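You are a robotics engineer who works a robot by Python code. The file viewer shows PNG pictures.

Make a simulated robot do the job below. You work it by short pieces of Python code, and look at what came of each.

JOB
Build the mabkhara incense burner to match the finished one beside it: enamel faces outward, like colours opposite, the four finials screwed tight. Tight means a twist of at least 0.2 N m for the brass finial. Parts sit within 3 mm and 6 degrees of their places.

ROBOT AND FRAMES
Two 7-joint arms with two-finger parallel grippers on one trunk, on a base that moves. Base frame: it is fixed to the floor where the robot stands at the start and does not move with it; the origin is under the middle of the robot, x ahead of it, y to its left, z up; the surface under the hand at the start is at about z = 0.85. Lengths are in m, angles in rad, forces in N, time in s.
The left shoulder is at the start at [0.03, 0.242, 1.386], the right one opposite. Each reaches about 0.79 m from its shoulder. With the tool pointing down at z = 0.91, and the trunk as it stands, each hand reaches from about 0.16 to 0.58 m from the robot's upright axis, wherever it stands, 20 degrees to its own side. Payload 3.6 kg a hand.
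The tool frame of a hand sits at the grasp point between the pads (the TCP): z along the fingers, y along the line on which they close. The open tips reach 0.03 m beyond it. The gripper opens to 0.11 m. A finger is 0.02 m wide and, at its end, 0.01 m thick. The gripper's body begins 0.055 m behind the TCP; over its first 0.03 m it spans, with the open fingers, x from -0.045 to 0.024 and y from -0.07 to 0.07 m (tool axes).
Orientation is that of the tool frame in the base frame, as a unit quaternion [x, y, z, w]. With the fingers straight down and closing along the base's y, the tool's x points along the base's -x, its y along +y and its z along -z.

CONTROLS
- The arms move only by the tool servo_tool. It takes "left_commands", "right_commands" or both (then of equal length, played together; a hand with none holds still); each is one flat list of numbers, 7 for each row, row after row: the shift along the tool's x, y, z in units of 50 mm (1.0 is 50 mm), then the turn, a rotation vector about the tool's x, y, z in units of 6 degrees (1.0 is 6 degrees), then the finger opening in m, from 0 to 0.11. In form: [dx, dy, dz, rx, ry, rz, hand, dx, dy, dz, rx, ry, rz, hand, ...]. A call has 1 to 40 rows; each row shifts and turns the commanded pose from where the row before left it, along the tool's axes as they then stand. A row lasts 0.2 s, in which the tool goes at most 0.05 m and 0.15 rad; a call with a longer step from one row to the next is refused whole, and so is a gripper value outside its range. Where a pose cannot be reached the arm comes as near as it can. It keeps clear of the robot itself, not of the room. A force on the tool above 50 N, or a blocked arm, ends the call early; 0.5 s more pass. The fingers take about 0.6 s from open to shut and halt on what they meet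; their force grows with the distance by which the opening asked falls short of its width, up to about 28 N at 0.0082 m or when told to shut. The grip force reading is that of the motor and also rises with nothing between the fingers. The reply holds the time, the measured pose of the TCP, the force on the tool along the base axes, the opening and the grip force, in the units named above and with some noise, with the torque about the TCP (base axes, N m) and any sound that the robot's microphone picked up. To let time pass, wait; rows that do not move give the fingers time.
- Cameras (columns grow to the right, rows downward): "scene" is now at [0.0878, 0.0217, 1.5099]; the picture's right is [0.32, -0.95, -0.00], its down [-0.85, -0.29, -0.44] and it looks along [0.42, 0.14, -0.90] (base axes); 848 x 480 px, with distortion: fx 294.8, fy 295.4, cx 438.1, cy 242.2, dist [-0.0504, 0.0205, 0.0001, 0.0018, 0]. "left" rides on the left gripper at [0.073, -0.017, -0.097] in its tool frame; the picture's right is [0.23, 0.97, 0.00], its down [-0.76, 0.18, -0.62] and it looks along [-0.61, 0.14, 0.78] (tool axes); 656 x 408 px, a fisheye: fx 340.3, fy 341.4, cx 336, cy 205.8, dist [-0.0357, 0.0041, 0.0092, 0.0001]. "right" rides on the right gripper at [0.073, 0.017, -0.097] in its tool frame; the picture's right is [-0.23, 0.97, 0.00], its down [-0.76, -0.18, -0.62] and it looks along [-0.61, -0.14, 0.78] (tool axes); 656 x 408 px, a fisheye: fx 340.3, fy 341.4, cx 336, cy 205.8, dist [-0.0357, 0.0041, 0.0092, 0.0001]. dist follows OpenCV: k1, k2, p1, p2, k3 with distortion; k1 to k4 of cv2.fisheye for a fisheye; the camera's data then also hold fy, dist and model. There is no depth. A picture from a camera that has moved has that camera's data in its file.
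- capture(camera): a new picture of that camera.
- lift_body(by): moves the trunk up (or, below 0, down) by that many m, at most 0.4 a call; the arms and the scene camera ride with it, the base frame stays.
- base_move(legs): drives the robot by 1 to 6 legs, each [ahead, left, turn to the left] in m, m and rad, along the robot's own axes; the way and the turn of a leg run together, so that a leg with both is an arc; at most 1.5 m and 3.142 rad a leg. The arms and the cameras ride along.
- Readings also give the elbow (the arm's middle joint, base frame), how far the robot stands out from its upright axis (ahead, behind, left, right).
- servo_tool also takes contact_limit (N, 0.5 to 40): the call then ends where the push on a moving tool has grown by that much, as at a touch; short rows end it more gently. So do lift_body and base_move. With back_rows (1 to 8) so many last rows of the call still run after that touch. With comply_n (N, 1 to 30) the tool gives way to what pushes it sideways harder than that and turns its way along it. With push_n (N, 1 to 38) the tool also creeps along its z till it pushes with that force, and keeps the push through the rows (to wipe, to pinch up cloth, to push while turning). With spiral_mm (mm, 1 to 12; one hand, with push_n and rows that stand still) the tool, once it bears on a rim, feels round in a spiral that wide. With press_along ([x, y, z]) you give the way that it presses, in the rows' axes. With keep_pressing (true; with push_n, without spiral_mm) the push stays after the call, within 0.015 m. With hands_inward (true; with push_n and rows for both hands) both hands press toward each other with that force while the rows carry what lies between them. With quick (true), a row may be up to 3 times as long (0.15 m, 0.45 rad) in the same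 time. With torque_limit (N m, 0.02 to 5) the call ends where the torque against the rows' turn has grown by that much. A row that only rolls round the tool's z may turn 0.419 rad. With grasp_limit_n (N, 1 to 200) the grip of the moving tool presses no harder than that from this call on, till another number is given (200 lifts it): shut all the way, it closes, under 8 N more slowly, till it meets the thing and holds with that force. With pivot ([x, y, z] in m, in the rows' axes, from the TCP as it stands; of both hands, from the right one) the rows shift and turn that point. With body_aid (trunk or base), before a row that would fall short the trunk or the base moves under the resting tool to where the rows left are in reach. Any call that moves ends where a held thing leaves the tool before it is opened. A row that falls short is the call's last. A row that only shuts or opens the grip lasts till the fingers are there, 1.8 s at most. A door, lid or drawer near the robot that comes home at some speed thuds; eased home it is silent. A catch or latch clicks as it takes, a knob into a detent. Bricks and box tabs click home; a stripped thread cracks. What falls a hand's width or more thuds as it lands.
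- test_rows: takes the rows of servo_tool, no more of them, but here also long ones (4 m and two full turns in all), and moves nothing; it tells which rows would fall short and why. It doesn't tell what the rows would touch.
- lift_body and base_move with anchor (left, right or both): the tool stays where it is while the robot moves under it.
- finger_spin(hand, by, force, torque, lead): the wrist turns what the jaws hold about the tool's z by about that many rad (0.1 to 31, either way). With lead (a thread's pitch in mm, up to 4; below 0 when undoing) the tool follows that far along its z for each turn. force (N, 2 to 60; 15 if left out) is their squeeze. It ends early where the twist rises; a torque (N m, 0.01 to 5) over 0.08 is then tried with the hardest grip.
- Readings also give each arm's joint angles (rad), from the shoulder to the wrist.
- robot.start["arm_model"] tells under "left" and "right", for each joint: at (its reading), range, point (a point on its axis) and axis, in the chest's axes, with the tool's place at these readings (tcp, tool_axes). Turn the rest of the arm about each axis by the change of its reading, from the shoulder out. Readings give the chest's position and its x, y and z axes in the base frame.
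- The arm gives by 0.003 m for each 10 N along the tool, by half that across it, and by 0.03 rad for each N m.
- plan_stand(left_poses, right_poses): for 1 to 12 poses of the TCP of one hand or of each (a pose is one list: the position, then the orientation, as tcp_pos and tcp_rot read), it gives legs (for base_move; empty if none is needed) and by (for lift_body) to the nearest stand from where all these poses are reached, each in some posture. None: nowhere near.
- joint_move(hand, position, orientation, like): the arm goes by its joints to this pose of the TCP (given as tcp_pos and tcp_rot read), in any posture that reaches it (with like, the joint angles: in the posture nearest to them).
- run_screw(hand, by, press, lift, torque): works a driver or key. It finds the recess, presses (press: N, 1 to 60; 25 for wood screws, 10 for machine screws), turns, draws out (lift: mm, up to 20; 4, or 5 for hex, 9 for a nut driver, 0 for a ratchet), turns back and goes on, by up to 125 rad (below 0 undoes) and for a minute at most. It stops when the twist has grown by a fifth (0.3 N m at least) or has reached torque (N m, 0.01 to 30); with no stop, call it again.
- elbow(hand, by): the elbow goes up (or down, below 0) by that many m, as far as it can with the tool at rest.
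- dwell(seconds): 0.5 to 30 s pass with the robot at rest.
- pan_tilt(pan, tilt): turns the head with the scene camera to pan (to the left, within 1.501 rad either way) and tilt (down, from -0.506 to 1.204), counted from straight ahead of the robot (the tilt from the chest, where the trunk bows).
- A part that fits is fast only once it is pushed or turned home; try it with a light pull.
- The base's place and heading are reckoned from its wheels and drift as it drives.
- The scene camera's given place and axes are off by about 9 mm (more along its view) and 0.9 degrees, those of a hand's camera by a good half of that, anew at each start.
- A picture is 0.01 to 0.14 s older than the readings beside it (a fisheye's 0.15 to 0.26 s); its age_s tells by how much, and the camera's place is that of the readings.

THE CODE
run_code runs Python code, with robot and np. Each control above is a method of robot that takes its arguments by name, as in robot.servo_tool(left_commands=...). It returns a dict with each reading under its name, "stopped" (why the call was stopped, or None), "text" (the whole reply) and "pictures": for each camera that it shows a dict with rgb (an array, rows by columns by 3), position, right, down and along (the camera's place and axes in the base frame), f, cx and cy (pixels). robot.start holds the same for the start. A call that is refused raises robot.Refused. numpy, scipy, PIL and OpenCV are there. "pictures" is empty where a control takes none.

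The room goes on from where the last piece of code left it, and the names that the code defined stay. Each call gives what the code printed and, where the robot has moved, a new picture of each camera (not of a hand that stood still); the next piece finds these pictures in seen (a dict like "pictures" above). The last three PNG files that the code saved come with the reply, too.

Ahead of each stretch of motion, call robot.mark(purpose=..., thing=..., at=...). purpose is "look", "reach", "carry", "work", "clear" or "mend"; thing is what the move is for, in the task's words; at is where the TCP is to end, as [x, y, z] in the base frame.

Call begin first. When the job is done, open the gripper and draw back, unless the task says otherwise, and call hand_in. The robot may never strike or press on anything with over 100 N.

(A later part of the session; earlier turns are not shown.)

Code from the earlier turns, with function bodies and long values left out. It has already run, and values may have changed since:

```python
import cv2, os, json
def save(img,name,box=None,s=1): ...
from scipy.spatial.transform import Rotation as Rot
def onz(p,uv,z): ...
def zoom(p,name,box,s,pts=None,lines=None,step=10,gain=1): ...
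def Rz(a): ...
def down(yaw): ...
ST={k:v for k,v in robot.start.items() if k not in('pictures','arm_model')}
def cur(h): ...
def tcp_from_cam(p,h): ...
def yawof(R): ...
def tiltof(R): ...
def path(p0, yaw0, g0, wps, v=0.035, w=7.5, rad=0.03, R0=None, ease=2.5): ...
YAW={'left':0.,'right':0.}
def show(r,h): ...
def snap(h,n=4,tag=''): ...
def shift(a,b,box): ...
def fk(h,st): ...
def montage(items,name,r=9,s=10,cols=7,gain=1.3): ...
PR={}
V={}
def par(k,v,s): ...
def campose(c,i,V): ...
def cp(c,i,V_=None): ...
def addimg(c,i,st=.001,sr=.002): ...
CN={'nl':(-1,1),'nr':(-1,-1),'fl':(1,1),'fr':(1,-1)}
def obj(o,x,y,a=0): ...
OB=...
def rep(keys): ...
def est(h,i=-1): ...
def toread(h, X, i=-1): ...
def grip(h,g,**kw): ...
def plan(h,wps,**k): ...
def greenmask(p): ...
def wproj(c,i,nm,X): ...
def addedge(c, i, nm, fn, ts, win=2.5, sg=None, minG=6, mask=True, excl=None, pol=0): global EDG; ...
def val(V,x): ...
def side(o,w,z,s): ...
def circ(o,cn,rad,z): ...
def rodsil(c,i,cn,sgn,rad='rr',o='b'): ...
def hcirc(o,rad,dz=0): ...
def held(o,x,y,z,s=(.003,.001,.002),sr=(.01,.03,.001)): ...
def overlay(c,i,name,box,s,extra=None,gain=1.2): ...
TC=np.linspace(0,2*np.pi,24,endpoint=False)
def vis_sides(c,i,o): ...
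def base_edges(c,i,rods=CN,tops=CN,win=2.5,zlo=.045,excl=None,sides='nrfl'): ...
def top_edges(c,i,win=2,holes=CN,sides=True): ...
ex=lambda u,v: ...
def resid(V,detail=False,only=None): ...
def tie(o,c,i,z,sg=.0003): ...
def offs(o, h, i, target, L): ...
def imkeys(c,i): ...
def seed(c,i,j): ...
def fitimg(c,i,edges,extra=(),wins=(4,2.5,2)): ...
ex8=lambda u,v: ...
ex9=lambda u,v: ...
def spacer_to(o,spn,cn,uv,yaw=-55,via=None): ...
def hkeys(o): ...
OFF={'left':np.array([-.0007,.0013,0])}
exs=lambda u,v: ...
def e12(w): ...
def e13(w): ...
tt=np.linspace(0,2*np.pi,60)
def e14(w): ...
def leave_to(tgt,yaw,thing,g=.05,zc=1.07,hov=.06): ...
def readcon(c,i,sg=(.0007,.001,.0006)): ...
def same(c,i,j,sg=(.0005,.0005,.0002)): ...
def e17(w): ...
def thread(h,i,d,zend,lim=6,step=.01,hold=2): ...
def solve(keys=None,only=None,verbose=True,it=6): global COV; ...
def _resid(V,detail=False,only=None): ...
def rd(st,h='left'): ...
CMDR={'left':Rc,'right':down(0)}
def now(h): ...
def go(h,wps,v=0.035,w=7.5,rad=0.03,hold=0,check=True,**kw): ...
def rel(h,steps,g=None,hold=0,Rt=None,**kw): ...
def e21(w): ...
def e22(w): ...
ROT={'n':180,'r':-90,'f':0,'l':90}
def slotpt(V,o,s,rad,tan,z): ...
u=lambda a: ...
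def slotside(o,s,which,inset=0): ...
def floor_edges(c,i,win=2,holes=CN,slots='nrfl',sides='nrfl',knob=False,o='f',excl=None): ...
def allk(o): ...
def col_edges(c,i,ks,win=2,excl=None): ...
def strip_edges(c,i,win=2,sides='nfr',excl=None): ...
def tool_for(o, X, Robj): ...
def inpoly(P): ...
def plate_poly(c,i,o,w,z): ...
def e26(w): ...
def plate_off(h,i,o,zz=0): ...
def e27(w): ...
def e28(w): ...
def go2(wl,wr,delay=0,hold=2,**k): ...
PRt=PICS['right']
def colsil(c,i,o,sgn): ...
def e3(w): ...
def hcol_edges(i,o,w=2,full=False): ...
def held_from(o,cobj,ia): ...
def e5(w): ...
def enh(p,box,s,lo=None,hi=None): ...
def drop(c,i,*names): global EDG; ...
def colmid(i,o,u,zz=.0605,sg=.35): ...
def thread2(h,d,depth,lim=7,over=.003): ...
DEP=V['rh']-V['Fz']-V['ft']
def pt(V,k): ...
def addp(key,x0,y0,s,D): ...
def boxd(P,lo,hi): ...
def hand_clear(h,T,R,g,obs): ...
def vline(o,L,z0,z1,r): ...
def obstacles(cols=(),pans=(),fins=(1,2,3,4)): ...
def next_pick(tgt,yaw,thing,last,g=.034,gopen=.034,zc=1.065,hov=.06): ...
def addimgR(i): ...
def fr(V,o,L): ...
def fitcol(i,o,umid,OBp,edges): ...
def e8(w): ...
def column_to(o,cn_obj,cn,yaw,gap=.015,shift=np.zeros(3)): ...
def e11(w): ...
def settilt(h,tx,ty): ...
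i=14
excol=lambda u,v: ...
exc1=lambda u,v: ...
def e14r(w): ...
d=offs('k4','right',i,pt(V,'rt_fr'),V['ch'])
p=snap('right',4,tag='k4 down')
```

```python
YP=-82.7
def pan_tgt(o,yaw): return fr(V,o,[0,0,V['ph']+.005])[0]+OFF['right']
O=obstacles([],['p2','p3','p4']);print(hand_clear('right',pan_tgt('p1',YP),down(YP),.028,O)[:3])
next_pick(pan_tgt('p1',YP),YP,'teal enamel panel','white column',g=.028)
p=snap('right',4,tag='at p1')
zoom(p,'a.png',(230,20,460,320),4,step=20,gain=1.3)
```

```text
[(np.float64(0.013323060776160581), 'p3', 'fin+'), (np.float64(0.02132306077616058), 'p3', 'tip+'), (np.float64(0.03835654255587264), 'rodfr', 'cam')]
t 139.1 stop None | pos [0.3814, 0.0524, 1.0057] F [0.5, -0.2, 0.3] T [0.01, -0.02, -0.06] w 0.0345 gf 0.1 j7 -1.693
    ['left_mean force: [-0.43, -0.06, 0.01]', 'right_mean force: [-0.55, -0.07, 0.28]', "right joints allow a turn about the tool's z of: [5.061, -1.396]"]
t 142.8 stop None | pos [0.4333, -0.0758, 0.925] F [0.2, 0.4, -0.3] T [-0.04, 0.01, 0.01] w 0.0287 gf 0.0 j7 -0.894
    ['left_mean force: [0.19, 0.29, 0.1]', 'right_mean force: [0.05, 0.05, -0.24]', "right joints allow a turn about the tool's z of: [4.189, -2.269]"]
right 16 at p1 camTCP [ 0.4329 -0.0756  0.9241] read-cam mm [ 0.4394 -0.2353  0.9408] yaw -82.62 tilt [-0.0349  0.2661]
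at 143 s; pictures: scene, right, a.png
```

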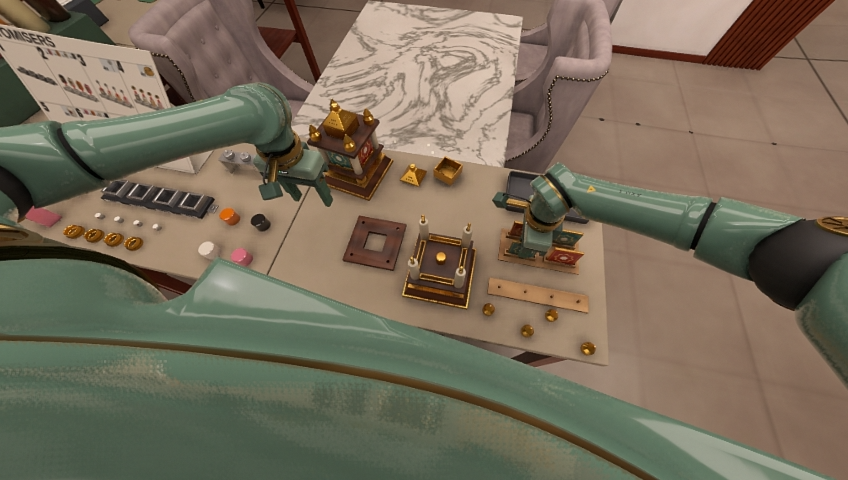

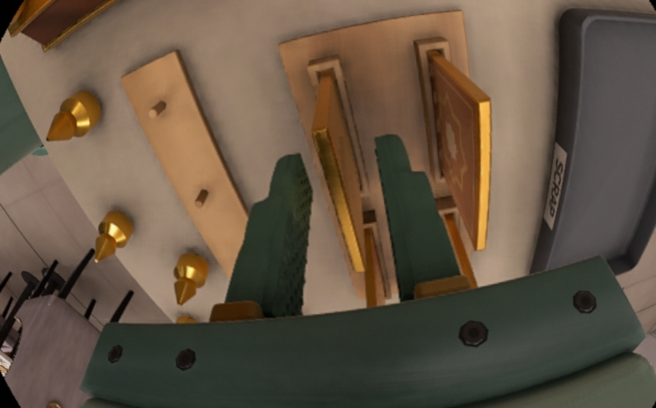

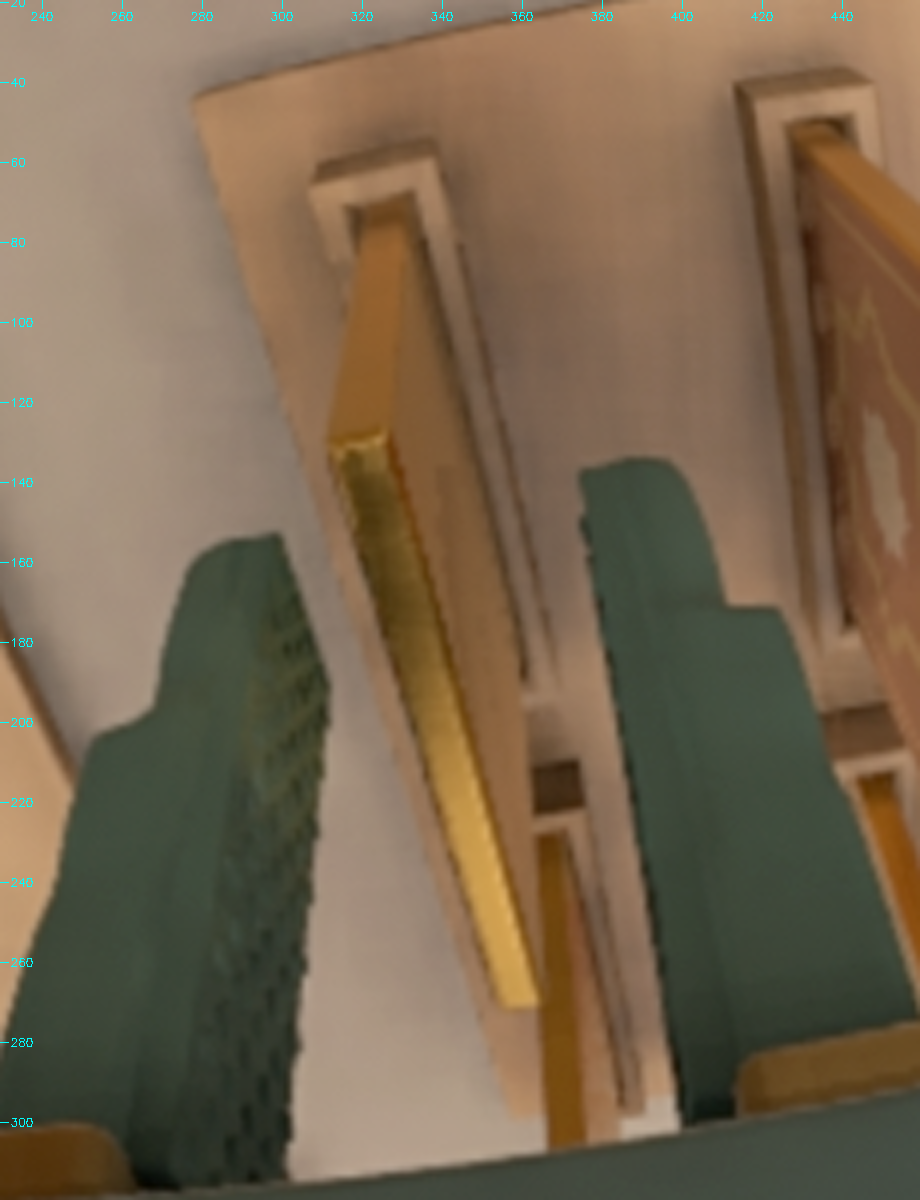

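```python
par('pl',.069,.002)
def hp(V,o,L): return np.atleast_2d(L)@Rot.from_rotvec([V[o+'_r0'],V[o+'_r1'],V[o+'_r2']]).as_matrix().T+[V[o+'_X'],V[o+'_Y'],V[o+'_Z']]
def pedge(o,a,b):
    a=np.array(a,float);b=np.array(b,float)
    return lambda V,t:hp(V,o,(a+(b-a)*t[:,None])*[V['pw'],V['pth'],V['pl']])
def hpan_edges(i,o,w=2,bottom=True):
    t8=np.linspace(.1,.9,10);t3=np.linspace(.25,.75,5)
    addedge('right',i,f'H{o}top-',pedge(o,(1,-1,0),(-1,-1,0)),np.r_[np.linspace(.02,.25,6),np.linspace(.75,.97,5)],w,mask=False)
    addedge('right',i,f'H{o}top+',pedge(o,(1,1,0),(-1,1,0)),np.r_[np.linspace(.02,.25,6),np.linspace(.75,.97,5)],w,mask=False)
    addedge('right',i,f'H{o}near',pedge(o,(1,-1,0),(1,1,0)),t3,w,mask=False)
    addedge('right',i,f'H{o}far',pedge(o,(-1,-1,0),(-1,1,0)),t3,w,mask=False)
    addedge('right',i,f'H{o}v-',pedge(o,(1,-1,0),(1,-1,1)),t8,w,mask=False)
    addedge('right',i,f'H{o}v+',pedge(o,(1,1,0),(1,1,1)),t8,w,mask=False)
    if bottom: addedge('right',i,f'H{o}bot',pedge(o,(1,-1,1),(1,1,1)),t3,w,mask=False)
i=16;addimgR(i)
OB[('right',i)]={'p1_nl':(311.3,129.7),'p1_fl':(327,126.7),'p1_nr':(354,272),'p1_fr':(364.3,271),'strip_nl':(121.5,77),'strip_fl':(177.5,51.5),'fin1':(47,139),'fin2':(95,261.5),'fin3':(180.5,305),'p3_nl':(479,101),'p3_fl':(490.5,99.5),'p3_nr':(476,248),'p3_fr':(484,249.5)}
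solve();rep(imkeys('right',i)+['p1_x','p1_y','p1_a','pw','pth','ph']);print([(x[2],x[3].round(1)) for x in resid(V,True,only={('right',i)})])
SLOTYAW={'n':-82.7,'r':7.3,'l':-172.7,'f':-262.7}
def slot_c(s): return slotpt(V,'F',s,(V['so']+V['si'])/2,0,V['sh'])
def panel_to(o,po,s,yaw,gap=.009):
    ia=len(PRt)-1;T,Rt=est('right',ia);X=Rt.T@(fr(V,po,[0,0,V['ph']])[0]-T);print('in hand',X*1000)
    grip('right',0.0);w=ST['right_gripper_width'];assert 0.001<w<0.007,w
    held(o,X[0],.0002,X[2],s=(.001,.0005,.0005),sr=(.01,.01,.01))
    tgt=slot_c(s)+[0,0,gap]-down(yaw)@[X[0],0,X[2]+V['pl']]+OFF['right']
    robot.mark(purpose='carry',thing='enamel panel',at=[float(tgt[0]),float(tgt[1]),float(tgt[2]-gap-.01)])
    p0=cur('right')[0];zc=V['z0']+V['rh']+.022+X[2]+V['pl'];y0=YAW['right']
    wps=[(np.r_[p0[:2],1.02],y0,0),(np.r_[p0[:2],zc+.004],y0+(yaw-y0)*.2,0),(np.r_[tgt[:2],zc+.004],yaw,0),(tgt,yaw,0)]
    go('right',wps,rad=.02,hold=2,w=8)
    p=snap('right',6,tag='over slot '+s);return len(PRt)-1
i=panel_to('q1','p1','n',-82.7)
zoom(PRt[i],'a.png',(230,0,460,320),4,step=20,gain=1.3)
```

```text
rms 0.71 med 0.31 prior chi2 150.8
right#16_t0=0.04±0.36  right#16_t1=-0.69±0.36  right#16_t2=0.21±0.40  right#16_r0=0.06±0.10  right#16_r1=0.04±0.09  right#16_r2=0.08±0.08  p1_x=433.04±0.34  p1_y=-77.15±0.33  p1_a=7.09±0.16  pw=31.65±0.08  pth=2.12±0.05  ph=73.17±0.31
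[('p1_nl', array([1. , 0.4])), ('p1_fl', array([-0.6,  0.4])), ('p1_nr', array([0.2, 0. ])), ('p1_fr', array([ 0.3, -0.5])), ('strip_nl', array([0.2, 0. ])), ('strip_fl', array([-1.3, -0.9])), ('fin1', array([0.3, 0.5])), ('fin2', array([ 0.9, -0.7])), ('fin3', array([-1.5,  0.5])), ('p3_nl', array([-0.8, -0.1])), ('p3_fl', array([ 0.4, -0.2])), ('p3_nr', array([-1. ,  2.3])), ('p3_fr', array([ 0.6, -1.2]))]
in hand [-0.9002  0.0233  0.2733]
t 143.4 stop None | pos [0.4336, -0.0756, 0.9247] F [-0.4, 0.8, 0.0] T [0.0, 0.04, 0.0] w 0.0047 gf 27.7 j7 -0.895
    ['left_mean force: [0.07, -0.22, -0.01]', 'right_mean force: [-0.33, -0.09, -0.28]', "right joints allow a turn about the tool's z of: [4.189, -2.269]"]
t 147.3 stop None | pos [0.2842, 0.087, 1.0127] F [-0.4, 0.3, 0.4] T [0.0, -0.01, 0.0] w 0.0047 gf 27.6 j7 -0.356
    ['left_mean force: [-0.35, 0.09, -0.17]', 'right_mean force: [-0.22, 0.2, -0.96]', "right joints allow a turn about the tool's z of: [3.665, -2.967]"]
right 17 over slot n camTCP [0.2844 0.0859 1.0127] read-cam mm [-0.173   1.0876 -0.0053] yaw -82.51 tilt [0.0613 0.1436]
at 147 s; pictures: scene, right, a.png
```

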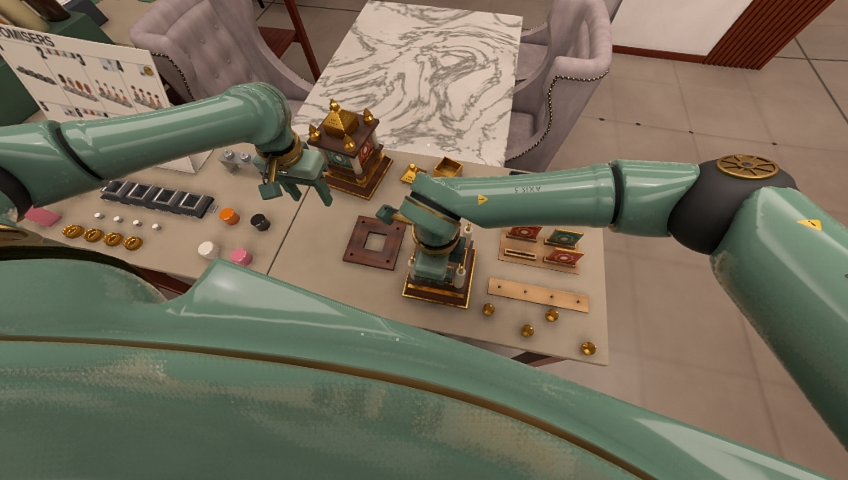

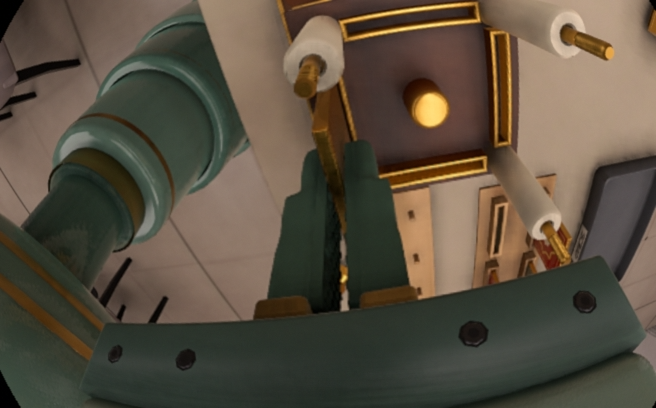

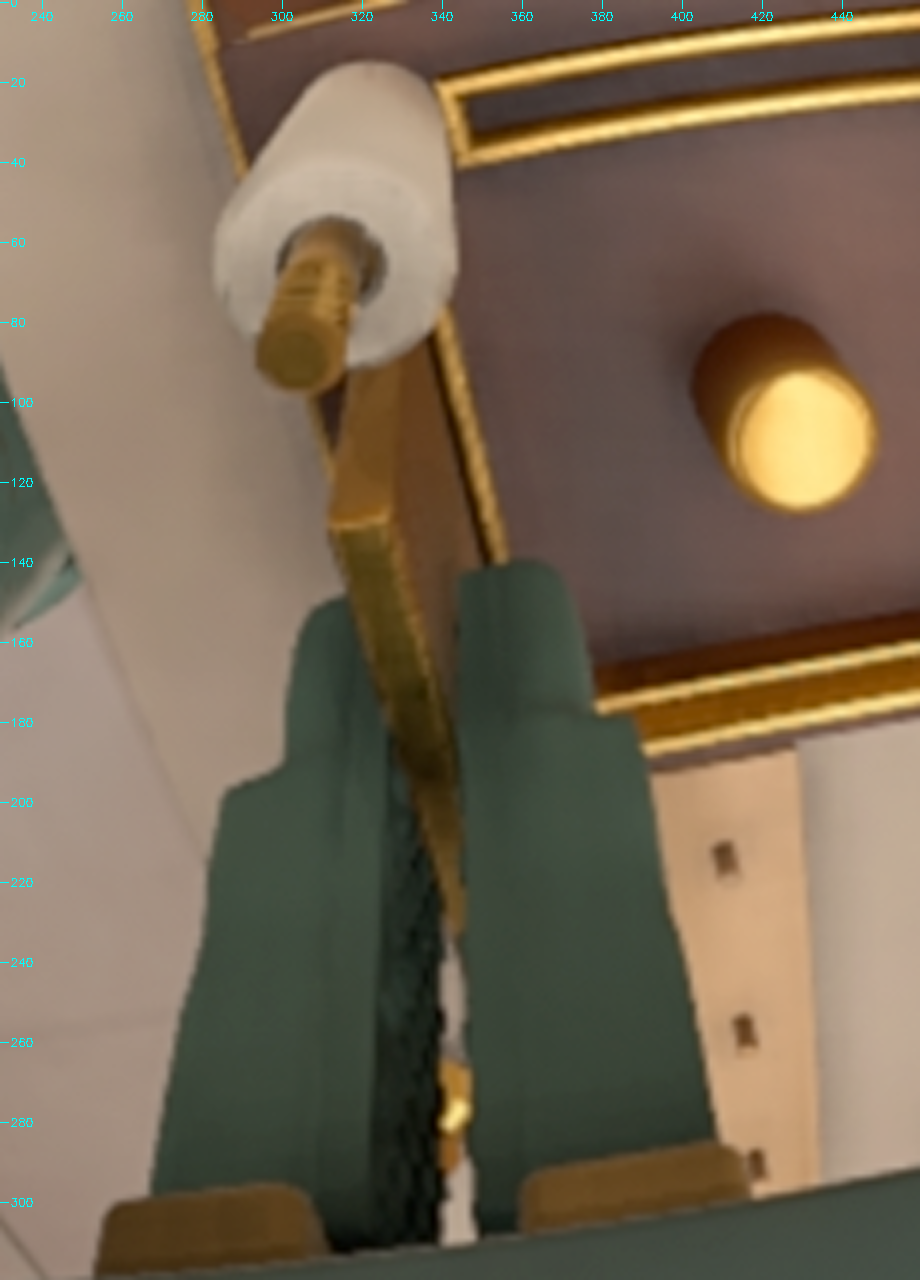

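```python
def hpan_edges(i,o,w=2):
    t8=np.linspace(.05,.55,8);t3=np.linspace(.25,.75,5)
    addedge('right',i,f'H{o}top-',pedge(o,(1,-1,0),(-1,-1,0)),np.linspace(.02,.3,7),w,mask=False)
    addedge('right',i,f'H{o}top+',pedge(o,(1,1,0),(-1,1,0)),np.linspace(.02,.3,7),w,mask=False)
    addedge('right',i,f'H{o}near',pedge(o,(1,-1,0),(1,1,0)),t3,w+1,mask=False)
    addedge('right',i,f'H{o}v-',pedge(o,(1,-1,0),(1,-1,1)),t8,w,mask=False)
    addedge('right',i,f'H{o}v+',pedge(o,(1,1,0),(1,1,1)),t8,w,mask=False)
def colmask(c,i,mg=.0115):
    Ps=[]
    for k,s in CN.items():
        X=np.vstack([circ('b',k,mg,z)(V,TC) for z in(.072,.146)]+[circ('b',k,.004,.169)(V,TC)]);X=X[((X-campose(c,i,V)[0])@campose(c,i,V)[1])[:,2]>.01]
        if len(X)>3: Ps.append(cv2.convexHull(wproj(c,i,'w',X).astype(np.float32)))
    return lambda u,v:any(cv2.pointPolygonTest(P,(float(u),float(v)),False)>=0 for P in Ps)
def panel_off(i,o,s):
    T,Rt=est('right',i);B=T+hp(V,o,[[V['pw'],0,V['pl']],[-V['pw'],0,V['pl']]])@Rt.T
    c=slot_c(s);d=c-B.mean(0);e=B[0]-B[1];a=V['F_a']+np.radians(ROT[s]+90)
    ang=(np.degrees(a-np.arctan2(e[1],e[0]))+90)%180-90
    print('offset',d*1000,'tool',Rt.T@d*1000,'yaw',round(ang,2),'end dz',round(e[2]*1000,2));return d
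def fitpan(i,o,s,OBp,slots,tops):
    addimgR(i);OB[('right',i)]=OBp;solve(imkeys('right',i),only={('right',i)})
    def e(w):
        cm=colmask('right',i);ex=lambda u,v:cm(u,v) or (305<u<338+(v-90)*.25 and v>70)
        floor_edges('right',i,o='F',holes=[],slots=slots,sides='',win=w,excl=ex)
        for k in tops: addedge('right',i,'rtop'+k,circ('b',k,'rtr','rh'),TC[::2],w,sg=.3)
        addedge('right',i,'knob',circ('F',None,'kr','kh'),TC,w,excl=ex,sg=.4)
        hpan_edges(i,o,w)
    fitimg('right',i,e,wins=(2.5,2,2),extra=allk(o))
    overlay('right',i,'a.png',(220,0,640,280),3,extra=[('H',hp(V,o,np.array([[1,1,1],[-1,1,1],[-1,-1,1],[1,-1,1],[1,1,1]])*[V['pw'],V['pth'],V['pl']]))])
    return panel_off(i,o,s)
d=fitpan(17,'q1','n',{'rt_nl':(303.7,88),'rt_fl':(608.5,52.5),'rt_fr':(566,261)},'lfrn',['nl','fl'])
```

```text
rms 0.87 med 0.56 prior chi2 1.1
rms 1.1 med 0.35 prior chi2 6.6
rms 1.16 med 0.36 prior chi2 6.8
right#17_t0=0.90±0.06  right#17_t1=-1.09±0.05  right#17_t2=-0.58±0.10  right#17_r0=-0.14±0.03  right#17_r1=-0.05±0.05  right#17_r2=-0.13±0.04  q1_X=-1.06±0.23  q1_Y=0.12±0.14  q1_Z=0.06±0.46  q1_r0=0.71±0.25  q1_r1=0.38±0.49  q1_r2=-0.51±0.29
T [ 285.2682   84.8207 1012.1293] read-T [-1.0682  2.1793  0.5707]
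offset [ 0.6633  0.7524 -9.1424] tool [0.6627 0.7365 9.1438] yaw -0.6 end dz 0.41
at 147 s; pictures: a.png
```

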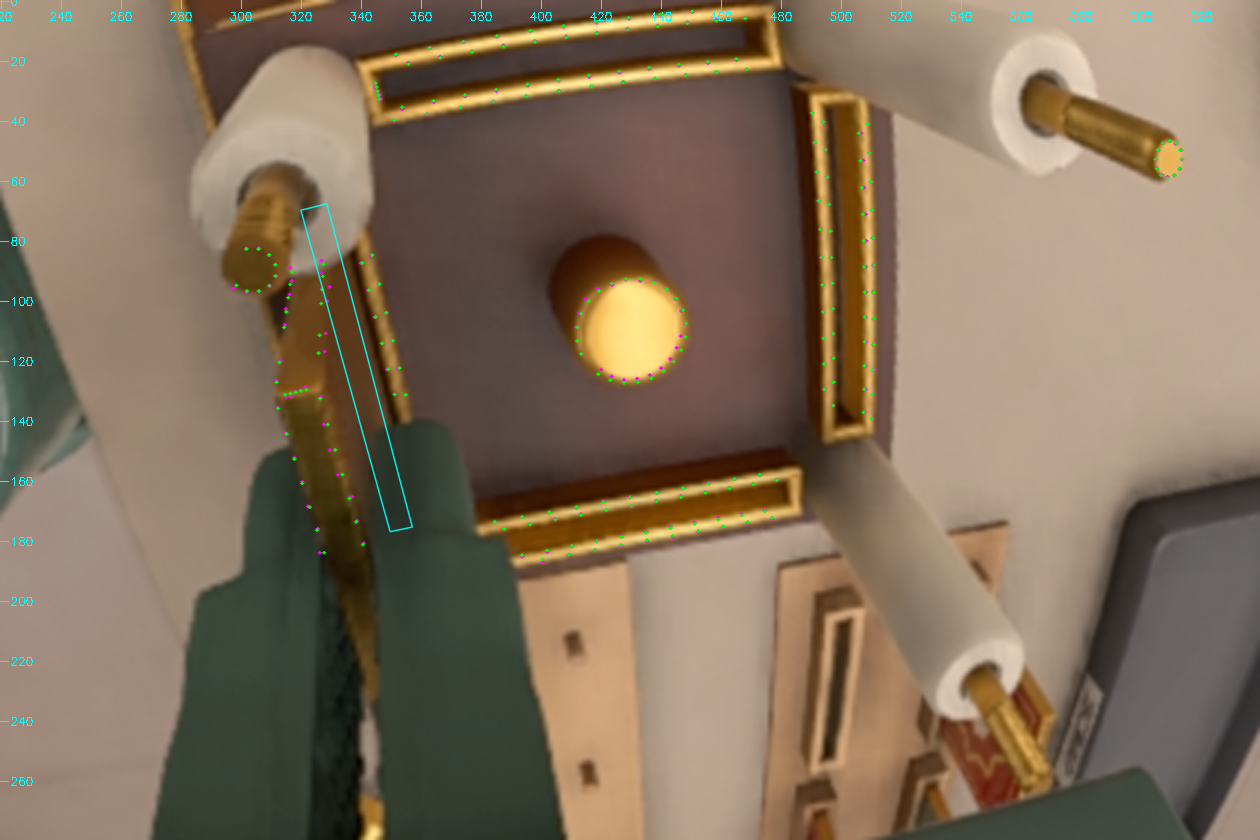

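```python
def seat_panel(d):
    p0=cur('right')[0];gap=-d[2];a=gap-.0015
    steps=[[d[0],d[1],-a*.4],[0,0,-a*.6],[0,0,-.003],[0,0,-.003],[0,0,-.003]]+[[0,0,-.002]]*4
    r=rel('right',steps,contact_limit=5,hold=1)
    m=cur('right')[0]-p0;print('moved',m*1000,'depth in slot',(-m[2]-gap)*1000);return r
r=seat_panel(np.array([.00045,.00075,d[2]]))
p=snap('right',4,tag='q1 down')
zoom(p,'a.png',(230,0,560,260),4,step=20,gain=1.3)
```

```text
t 149.4 stop stopped in row 8 (right hand): the force on the tool changed by as much as was asked; the commanded pose now lies on the row's line, as far along as the tool got | pos [0.2847, 0.0869, 0.9935] F [-0.7, -0.7, 0.1] T [0.02, -0.03, -0.02] w 0.0047 gf 28.4 j7 -0.358
    ["right joints allow a turn about the tool's z of: [3.665, -2.967]", "stopped in row 8 (right hand): the force on the tool changed by as much as was asked; the commanded pose now lies on the row's line, as far along as the tool got"]
moved [  0.5  -0.1 -19.2] depth in slot 10.057568406103945
right 18 q1 down camTCP [0.2842 0.0863 0.9951] read-cam mm [ 0.4562  0.5979 -1.6154] yaw -82.67 tilt [0.1672 0.1251]
at 149 s; pictures: scene, right, a.png
```

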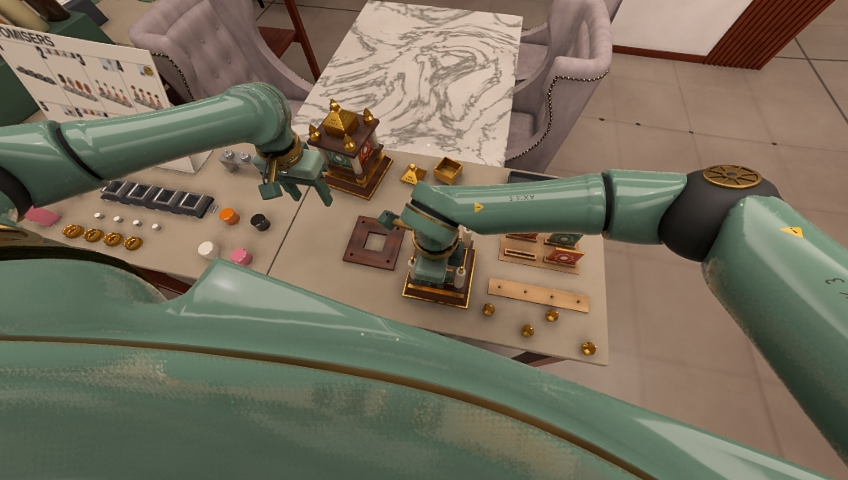

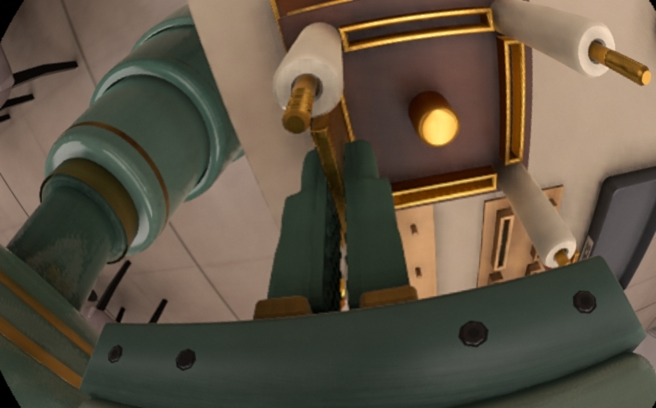

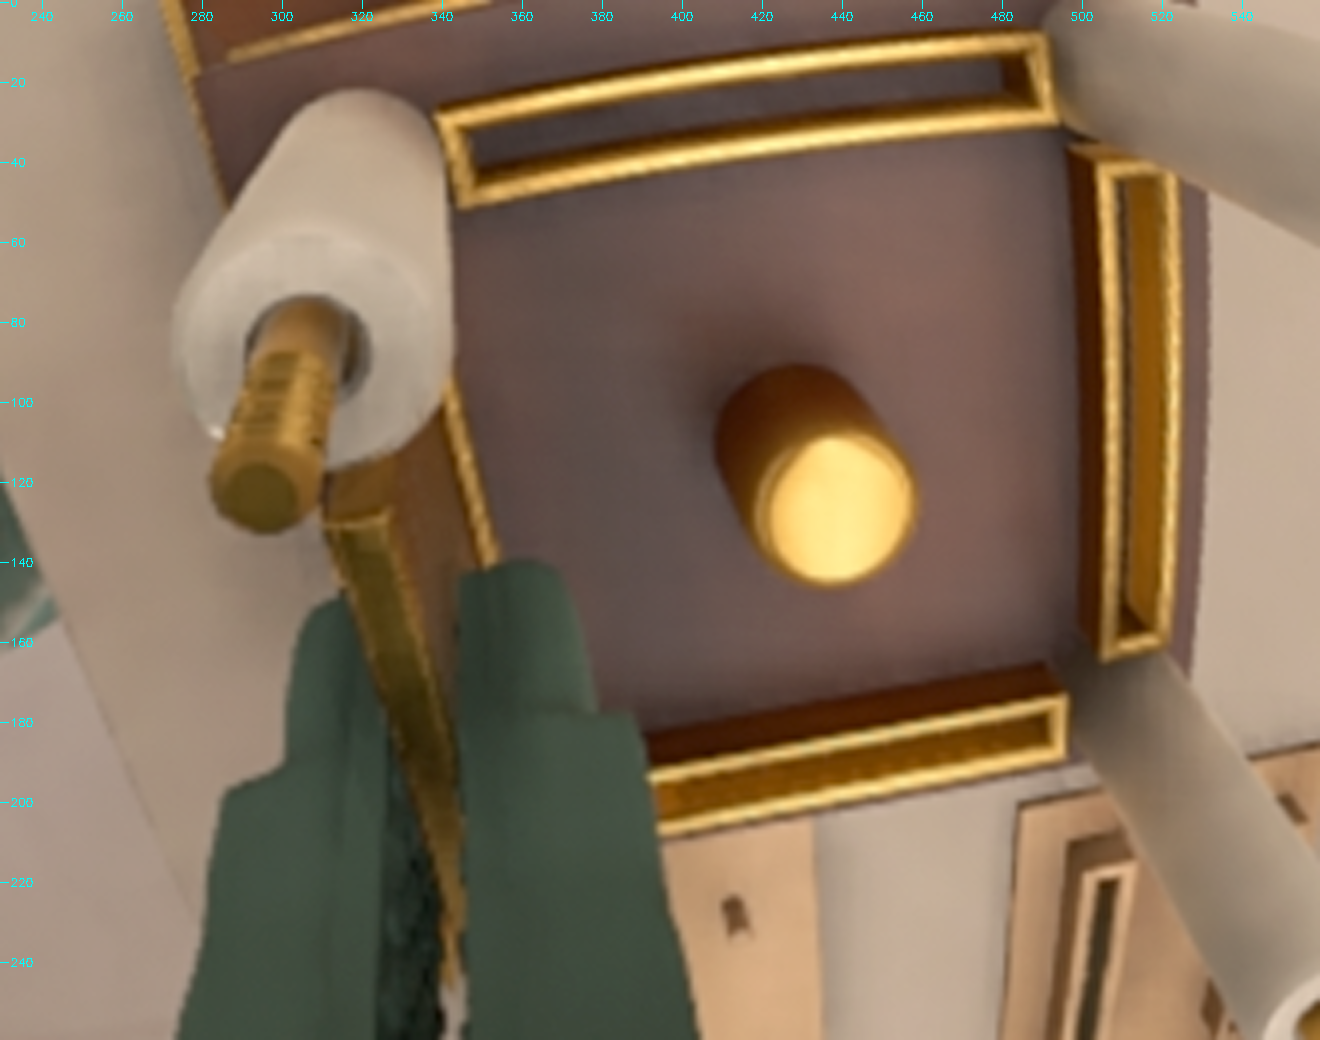

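```python
next_pick(pan_tgt('p3',YP),YP,'red enamel panel','enamel panel',g=.028,gopen=.028)
p=snap('right',4,tag='at p3')
zoom(p,'a.png',(230,20,460,320),4,step=20,gain=1.3)
s=snap('scene',6);zoom(s,'b.png',(390,200,500,320),8,gain=1.2)
```

```text
t 149.9 stop None | pos [0.285, 0.087, 0.9931] F [-0.5, -1.1, -0.9] T [0.03, 0.0, 0.0] w 0.0284 gf 0.0 j7 -0.36
    ['left_mean force: [0.08, -0.09, 0.11]', 'right_mean force: [0.07, 0.01, 0.22]', "right joints allow a turn about the tool's z of: [3.665, -2.967]"]
t 153.6 stop None | pos [0.483, -0.0706, 0.9294] F [0.7, -0.3, -0.5] T [0.04, 0.02, 0.0] w 0.0284 gf 0.0 j7 -1.08
    ['left_mean force: [-0.21, 0.33, 0.52]', 'right_mean force: [0.09, -0.04, -0.29]', "right joints allow a turn about the tool's z of: [4.363, -1.92]"]
right 19 at p3 camTCP [ 0.4808 -0.0698  0.9289] read-cam mm [ 2.2254 -0.821   0.5172] yaw -82.65 tilt [0.1159 0.0784]
at 154 s; pictures: scene, right, a.png, b.png
```

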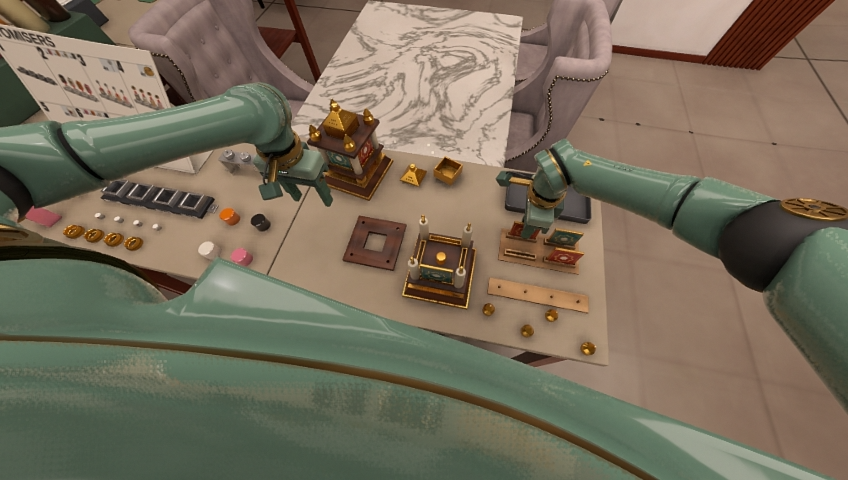

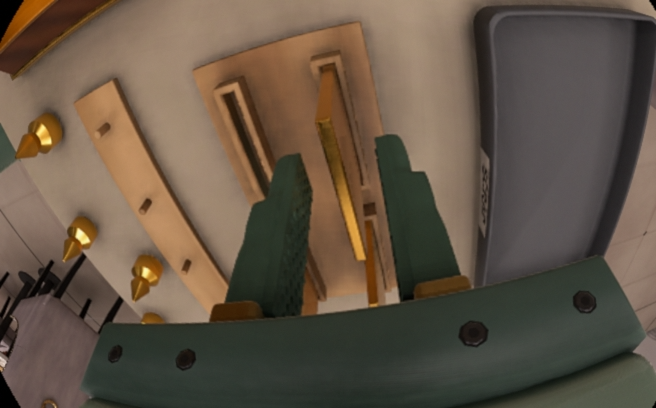

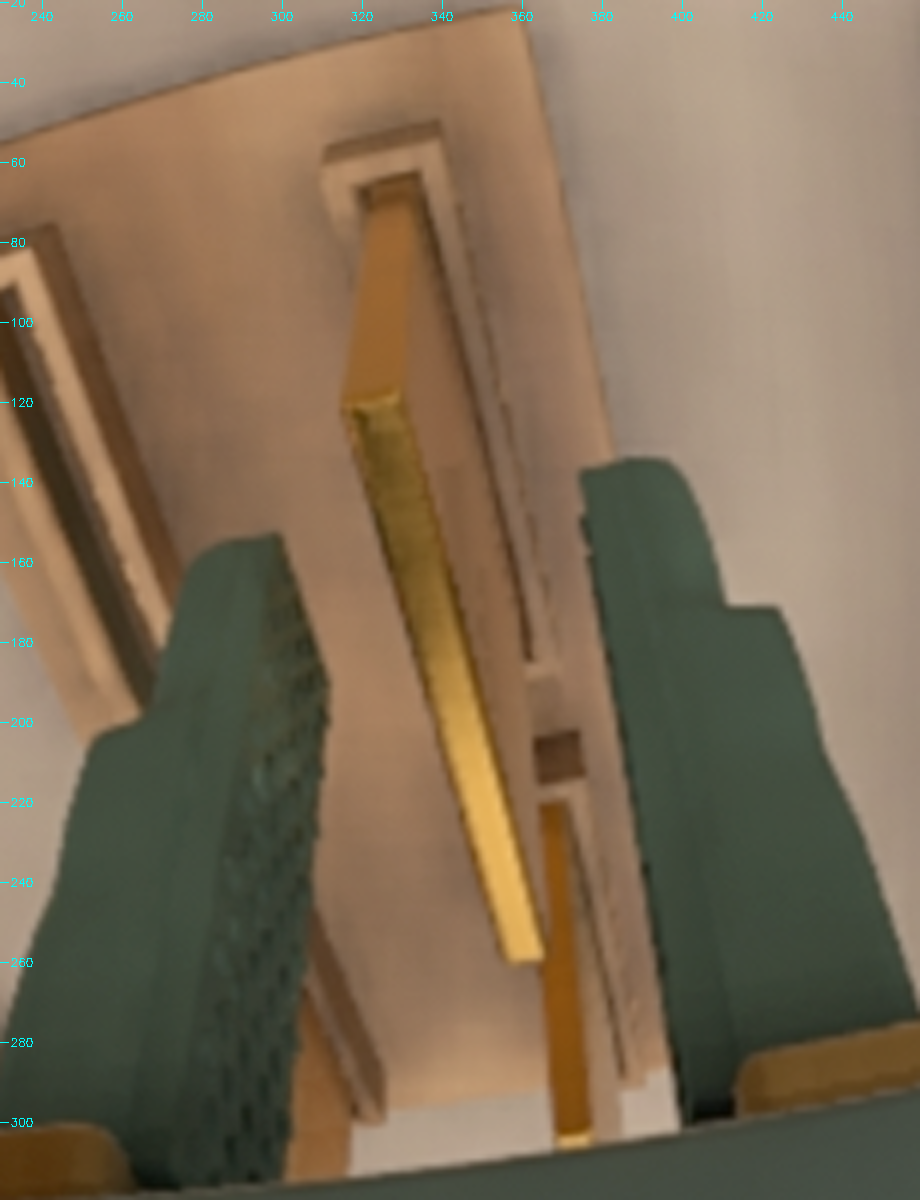

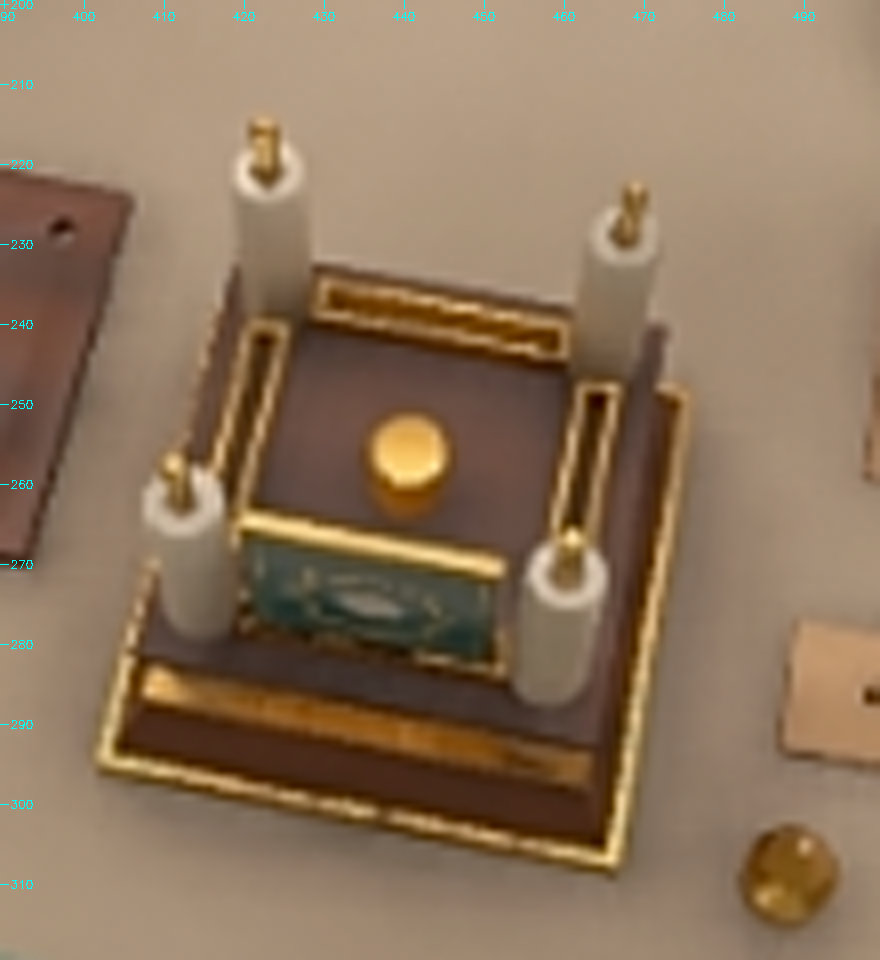

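```python
i=19;addimgR(i)
OB[('right',i)]={'p3_nl':(315.3,119.7),'p3_fl':(330,116.7),'p3_nr':(355.5,260.3),'p3_fr':(365.3,259.3),'strip_nl':(75,102.5),'strip_fl':(115.5,78.5),'fin1':(16,156.5),'fin2':(63,262),'fin3':(135,301),'p4_nl':(368.3,303),'p4_fl':(377,303)}
solve(imkeys('right',i)+['p3_x','p3_y','p3_a'],only={('right',i)});rep(imkeys('right',i)+['p3_x','p3_y','p3_a']);print([(x[2],x[3].round(1)) for x in resid(V,True,only={('right',i)})])
_held=held
def held(o,x,y,z,s=(.003,.001,.002),sr=(.01,.03,.001)):
    _held(o,x,y,z,s,sr)
    if o[0]=='q': PR[o+'_r0']=(.007,.003);V[o+'_r0']=.007;PR[o+'_r2']=(-.003,.003);PR[o+'_r1']=(0,.005)
i=panel_to('q2','p3','r',7.3)
zoom(PRt[i],'a.png',(200,0,656,320),3,step=20,gain=1.3)
```

```text
rms 1.27 med 0.79 prior chi2 2.7
right#19_t0=0.86±0.21  right#19_t1=-0.96±0.32  right#19_t2=0.76±0.24  right#19_r0=0.07±0.10  right#19_r1=0.12±0.08  right#19_r2=0.06±0.09  p3_x=482.55±0.24  p3_y=-70.69±0.31  p3_a=6.87±0.22
[('p3_nl', array([ 0.6, -0. ])), ('p3_fl', array([-0.6,  0.1])), ('p3_nr', array([-0.2,  0.2])), ('p3_fr', array([ 0.1, -0.4])), ('strip_nl', array([-0.2, -0.5])), ('strip_fl', array([-1.9,  0.8])), ('fin1', array([-0.1,  1.2])), ('fin2', array([ 0.7, -1.7])), ('fin3', array([-1.1,  0. ])), ('p4_nl', array([0.3, 0.6])), ('p4_fl', array([ 0.3, -0.7]))]
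in hand [-0.0796  0.9144  5.6557]
t 154.2 stop None | pos [0.4824, -0.0699, 0.9306] F [1.6, -0.5, 1.4] T [0.0, -0.07, 0.01] w 0.0043 gf 28.2 j7 -1.08
    ['left_mean force: [0.1, 0.11, -0.05]', 'right_mean force: [0.26, -0.35, 0.25]', "right joints allow a turn about the tool's z of: [4.363, -1.92]"]
t 158.6 stop None | pos [0.3363, 0.0447, 1.0167] F [-0.2, -0.1, -1.2] T [0.0, 0.02, 0.0] w 0.0043 gf 28.0 j7 -1.963
    ['left_mean force: [0.15, 0.15, -0.38]', 'right_mean force: [0.03, 0.17, -1.19]', "right joints allow a turn about the tool's z of: [5.411, -1.047]"]
right 20 over slot r camTCP [0.3351 0.0456 1.0168] read-cam mm [ 1.2184 -0.942  -0.1181] yaw 7.35 tilt [0.1003 0.0959]
at 159 s; pictures: scene, right, a.png
```

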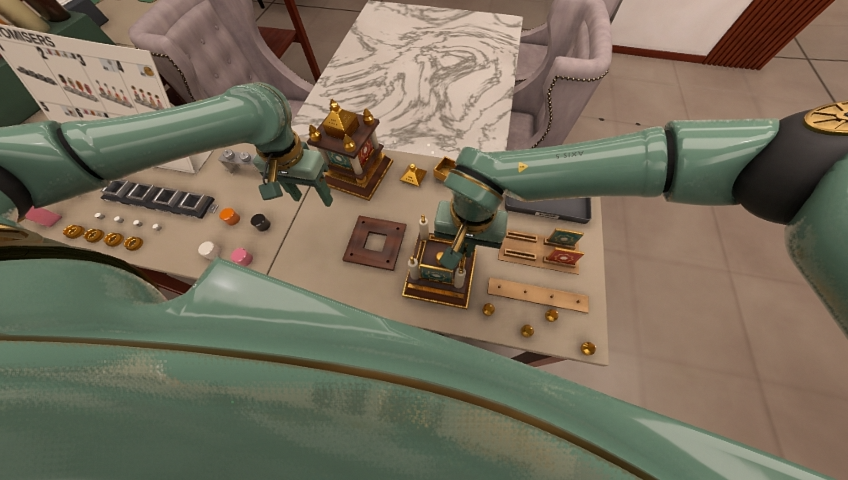

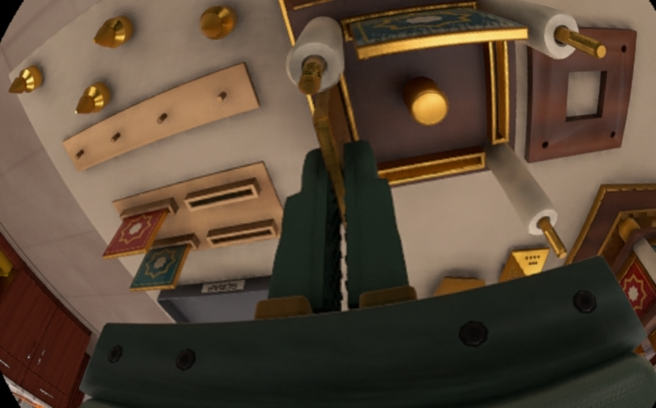

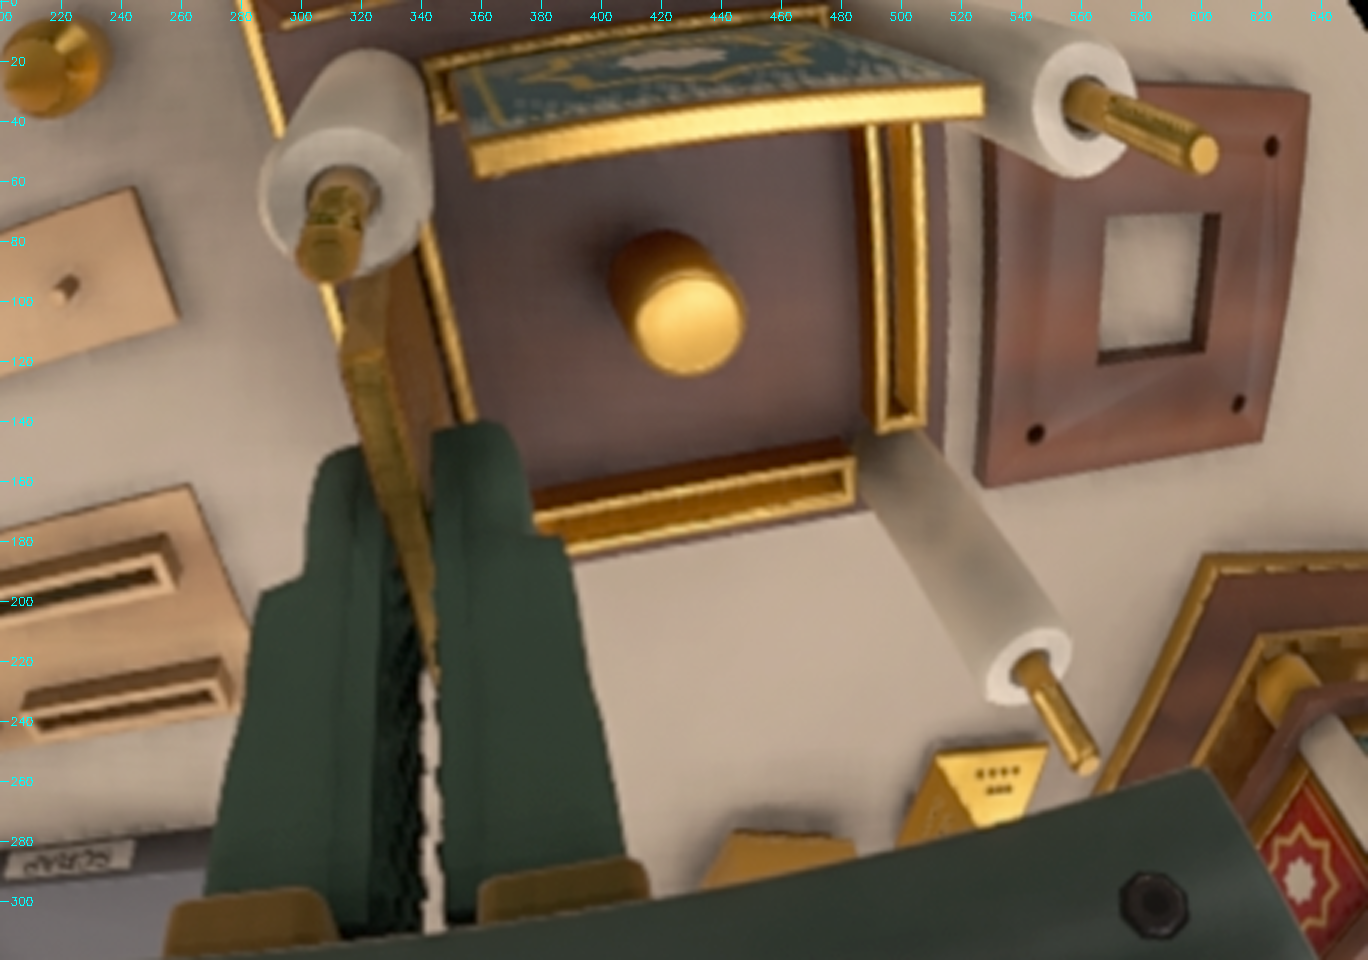

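```python
d=fitpan(20,'q2','r',{'rt_nr':(308.3,84.5),'rt_nl':(601,51),'rt_fl':(562,254.7),'th_fr':(544.7,144.3),'th_nl':(623.5,48.7),'th_fl':(612.3,134.3),'strip_fl':(259,106),'strip_nl':(243.5,62.5)},'lf',['nl','fl'])
def local(X): return (Rz(-np.degrees(V['F_a']))@(np.atleast_2d(X)-fr(V,'F',[0,0,0])[0]).T).T*1000
print(local(onz(cp('right',20),[(356.3,47.5),(358.3,59.3),(527,28),(527.5,38.5)],V['z0']+V['Fz']+V['ft']+.070)))
assert np.abs(d[:2]).max()<.003
r=seat_panel(d)
p=snap('right',4,tag='q2 down')
```

```text
rms 0.49 med 0.31 prior chi2 4.8
rms 1.18 med 0.36 prior chi2 17.5
rms 1.27 med 0.37 prior chi2 14.7
right#20_t0=1.62±0.10  right#20_t1=-1.52±0.09  right#20_t2=-0.01±0.11  right#20_r0=0.14±0.05  right#20_r1=0.05±0.04  right#20_r2=0.10±0.05  q2_X=-0.58±0.20  q2_Y=0.02±0.10  q2_Z=5.26±0.46  q2_r0=-0.04±0.13  q2_r1=-0.45±0.25  q2_r2=-0.06±0.15
T [ 336.7      44.1173 1016.8105] read-T [-0.4     0.5827 -0.1105]
offset [-0.9971  0.4594 -8.6254] tool [0.9406 0.551  8.6264] yaw -0.22 end dz -0.58
[[-47.7833 -31.097   77.5603]
 [-43.5744 -31.3228  77.5603]
 [-47.6816  31.5639  77.5603]
 [-43.6664  31.5433  77.5603]]
t 160.0 stop stopped in row 4 (right hand): the force on the tool changed by as much as was asked; the commanded pose now lies on the row's line, as far along as the tool got | pos [0.3356, 0.0461, 1.0099] F [0.5, 0.3, -0.6] T [-0.01, -0.02, -0.01] w 0.0043 gf 28.2 j7 -1.958
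    ["right joints allow a turn about the tool's z of: [5.411, -1.222]", "stopped in row 4 (right hand): the force on the tool changed by as much as was asked; the commanded pose now lies on the row's line, as far along as the tool got"]
moved [-0.7  1.4 -6.8] depth in slot -1.825406971515564
right 21 q2 down camTCP [0.3345 0.0449 1.0091] read-cam mm [1.1188 1.237  0.7667] yaw 7.42 tilt [0.2717 0.1682]
at 160 s; pictures: scene, right, a.png
```

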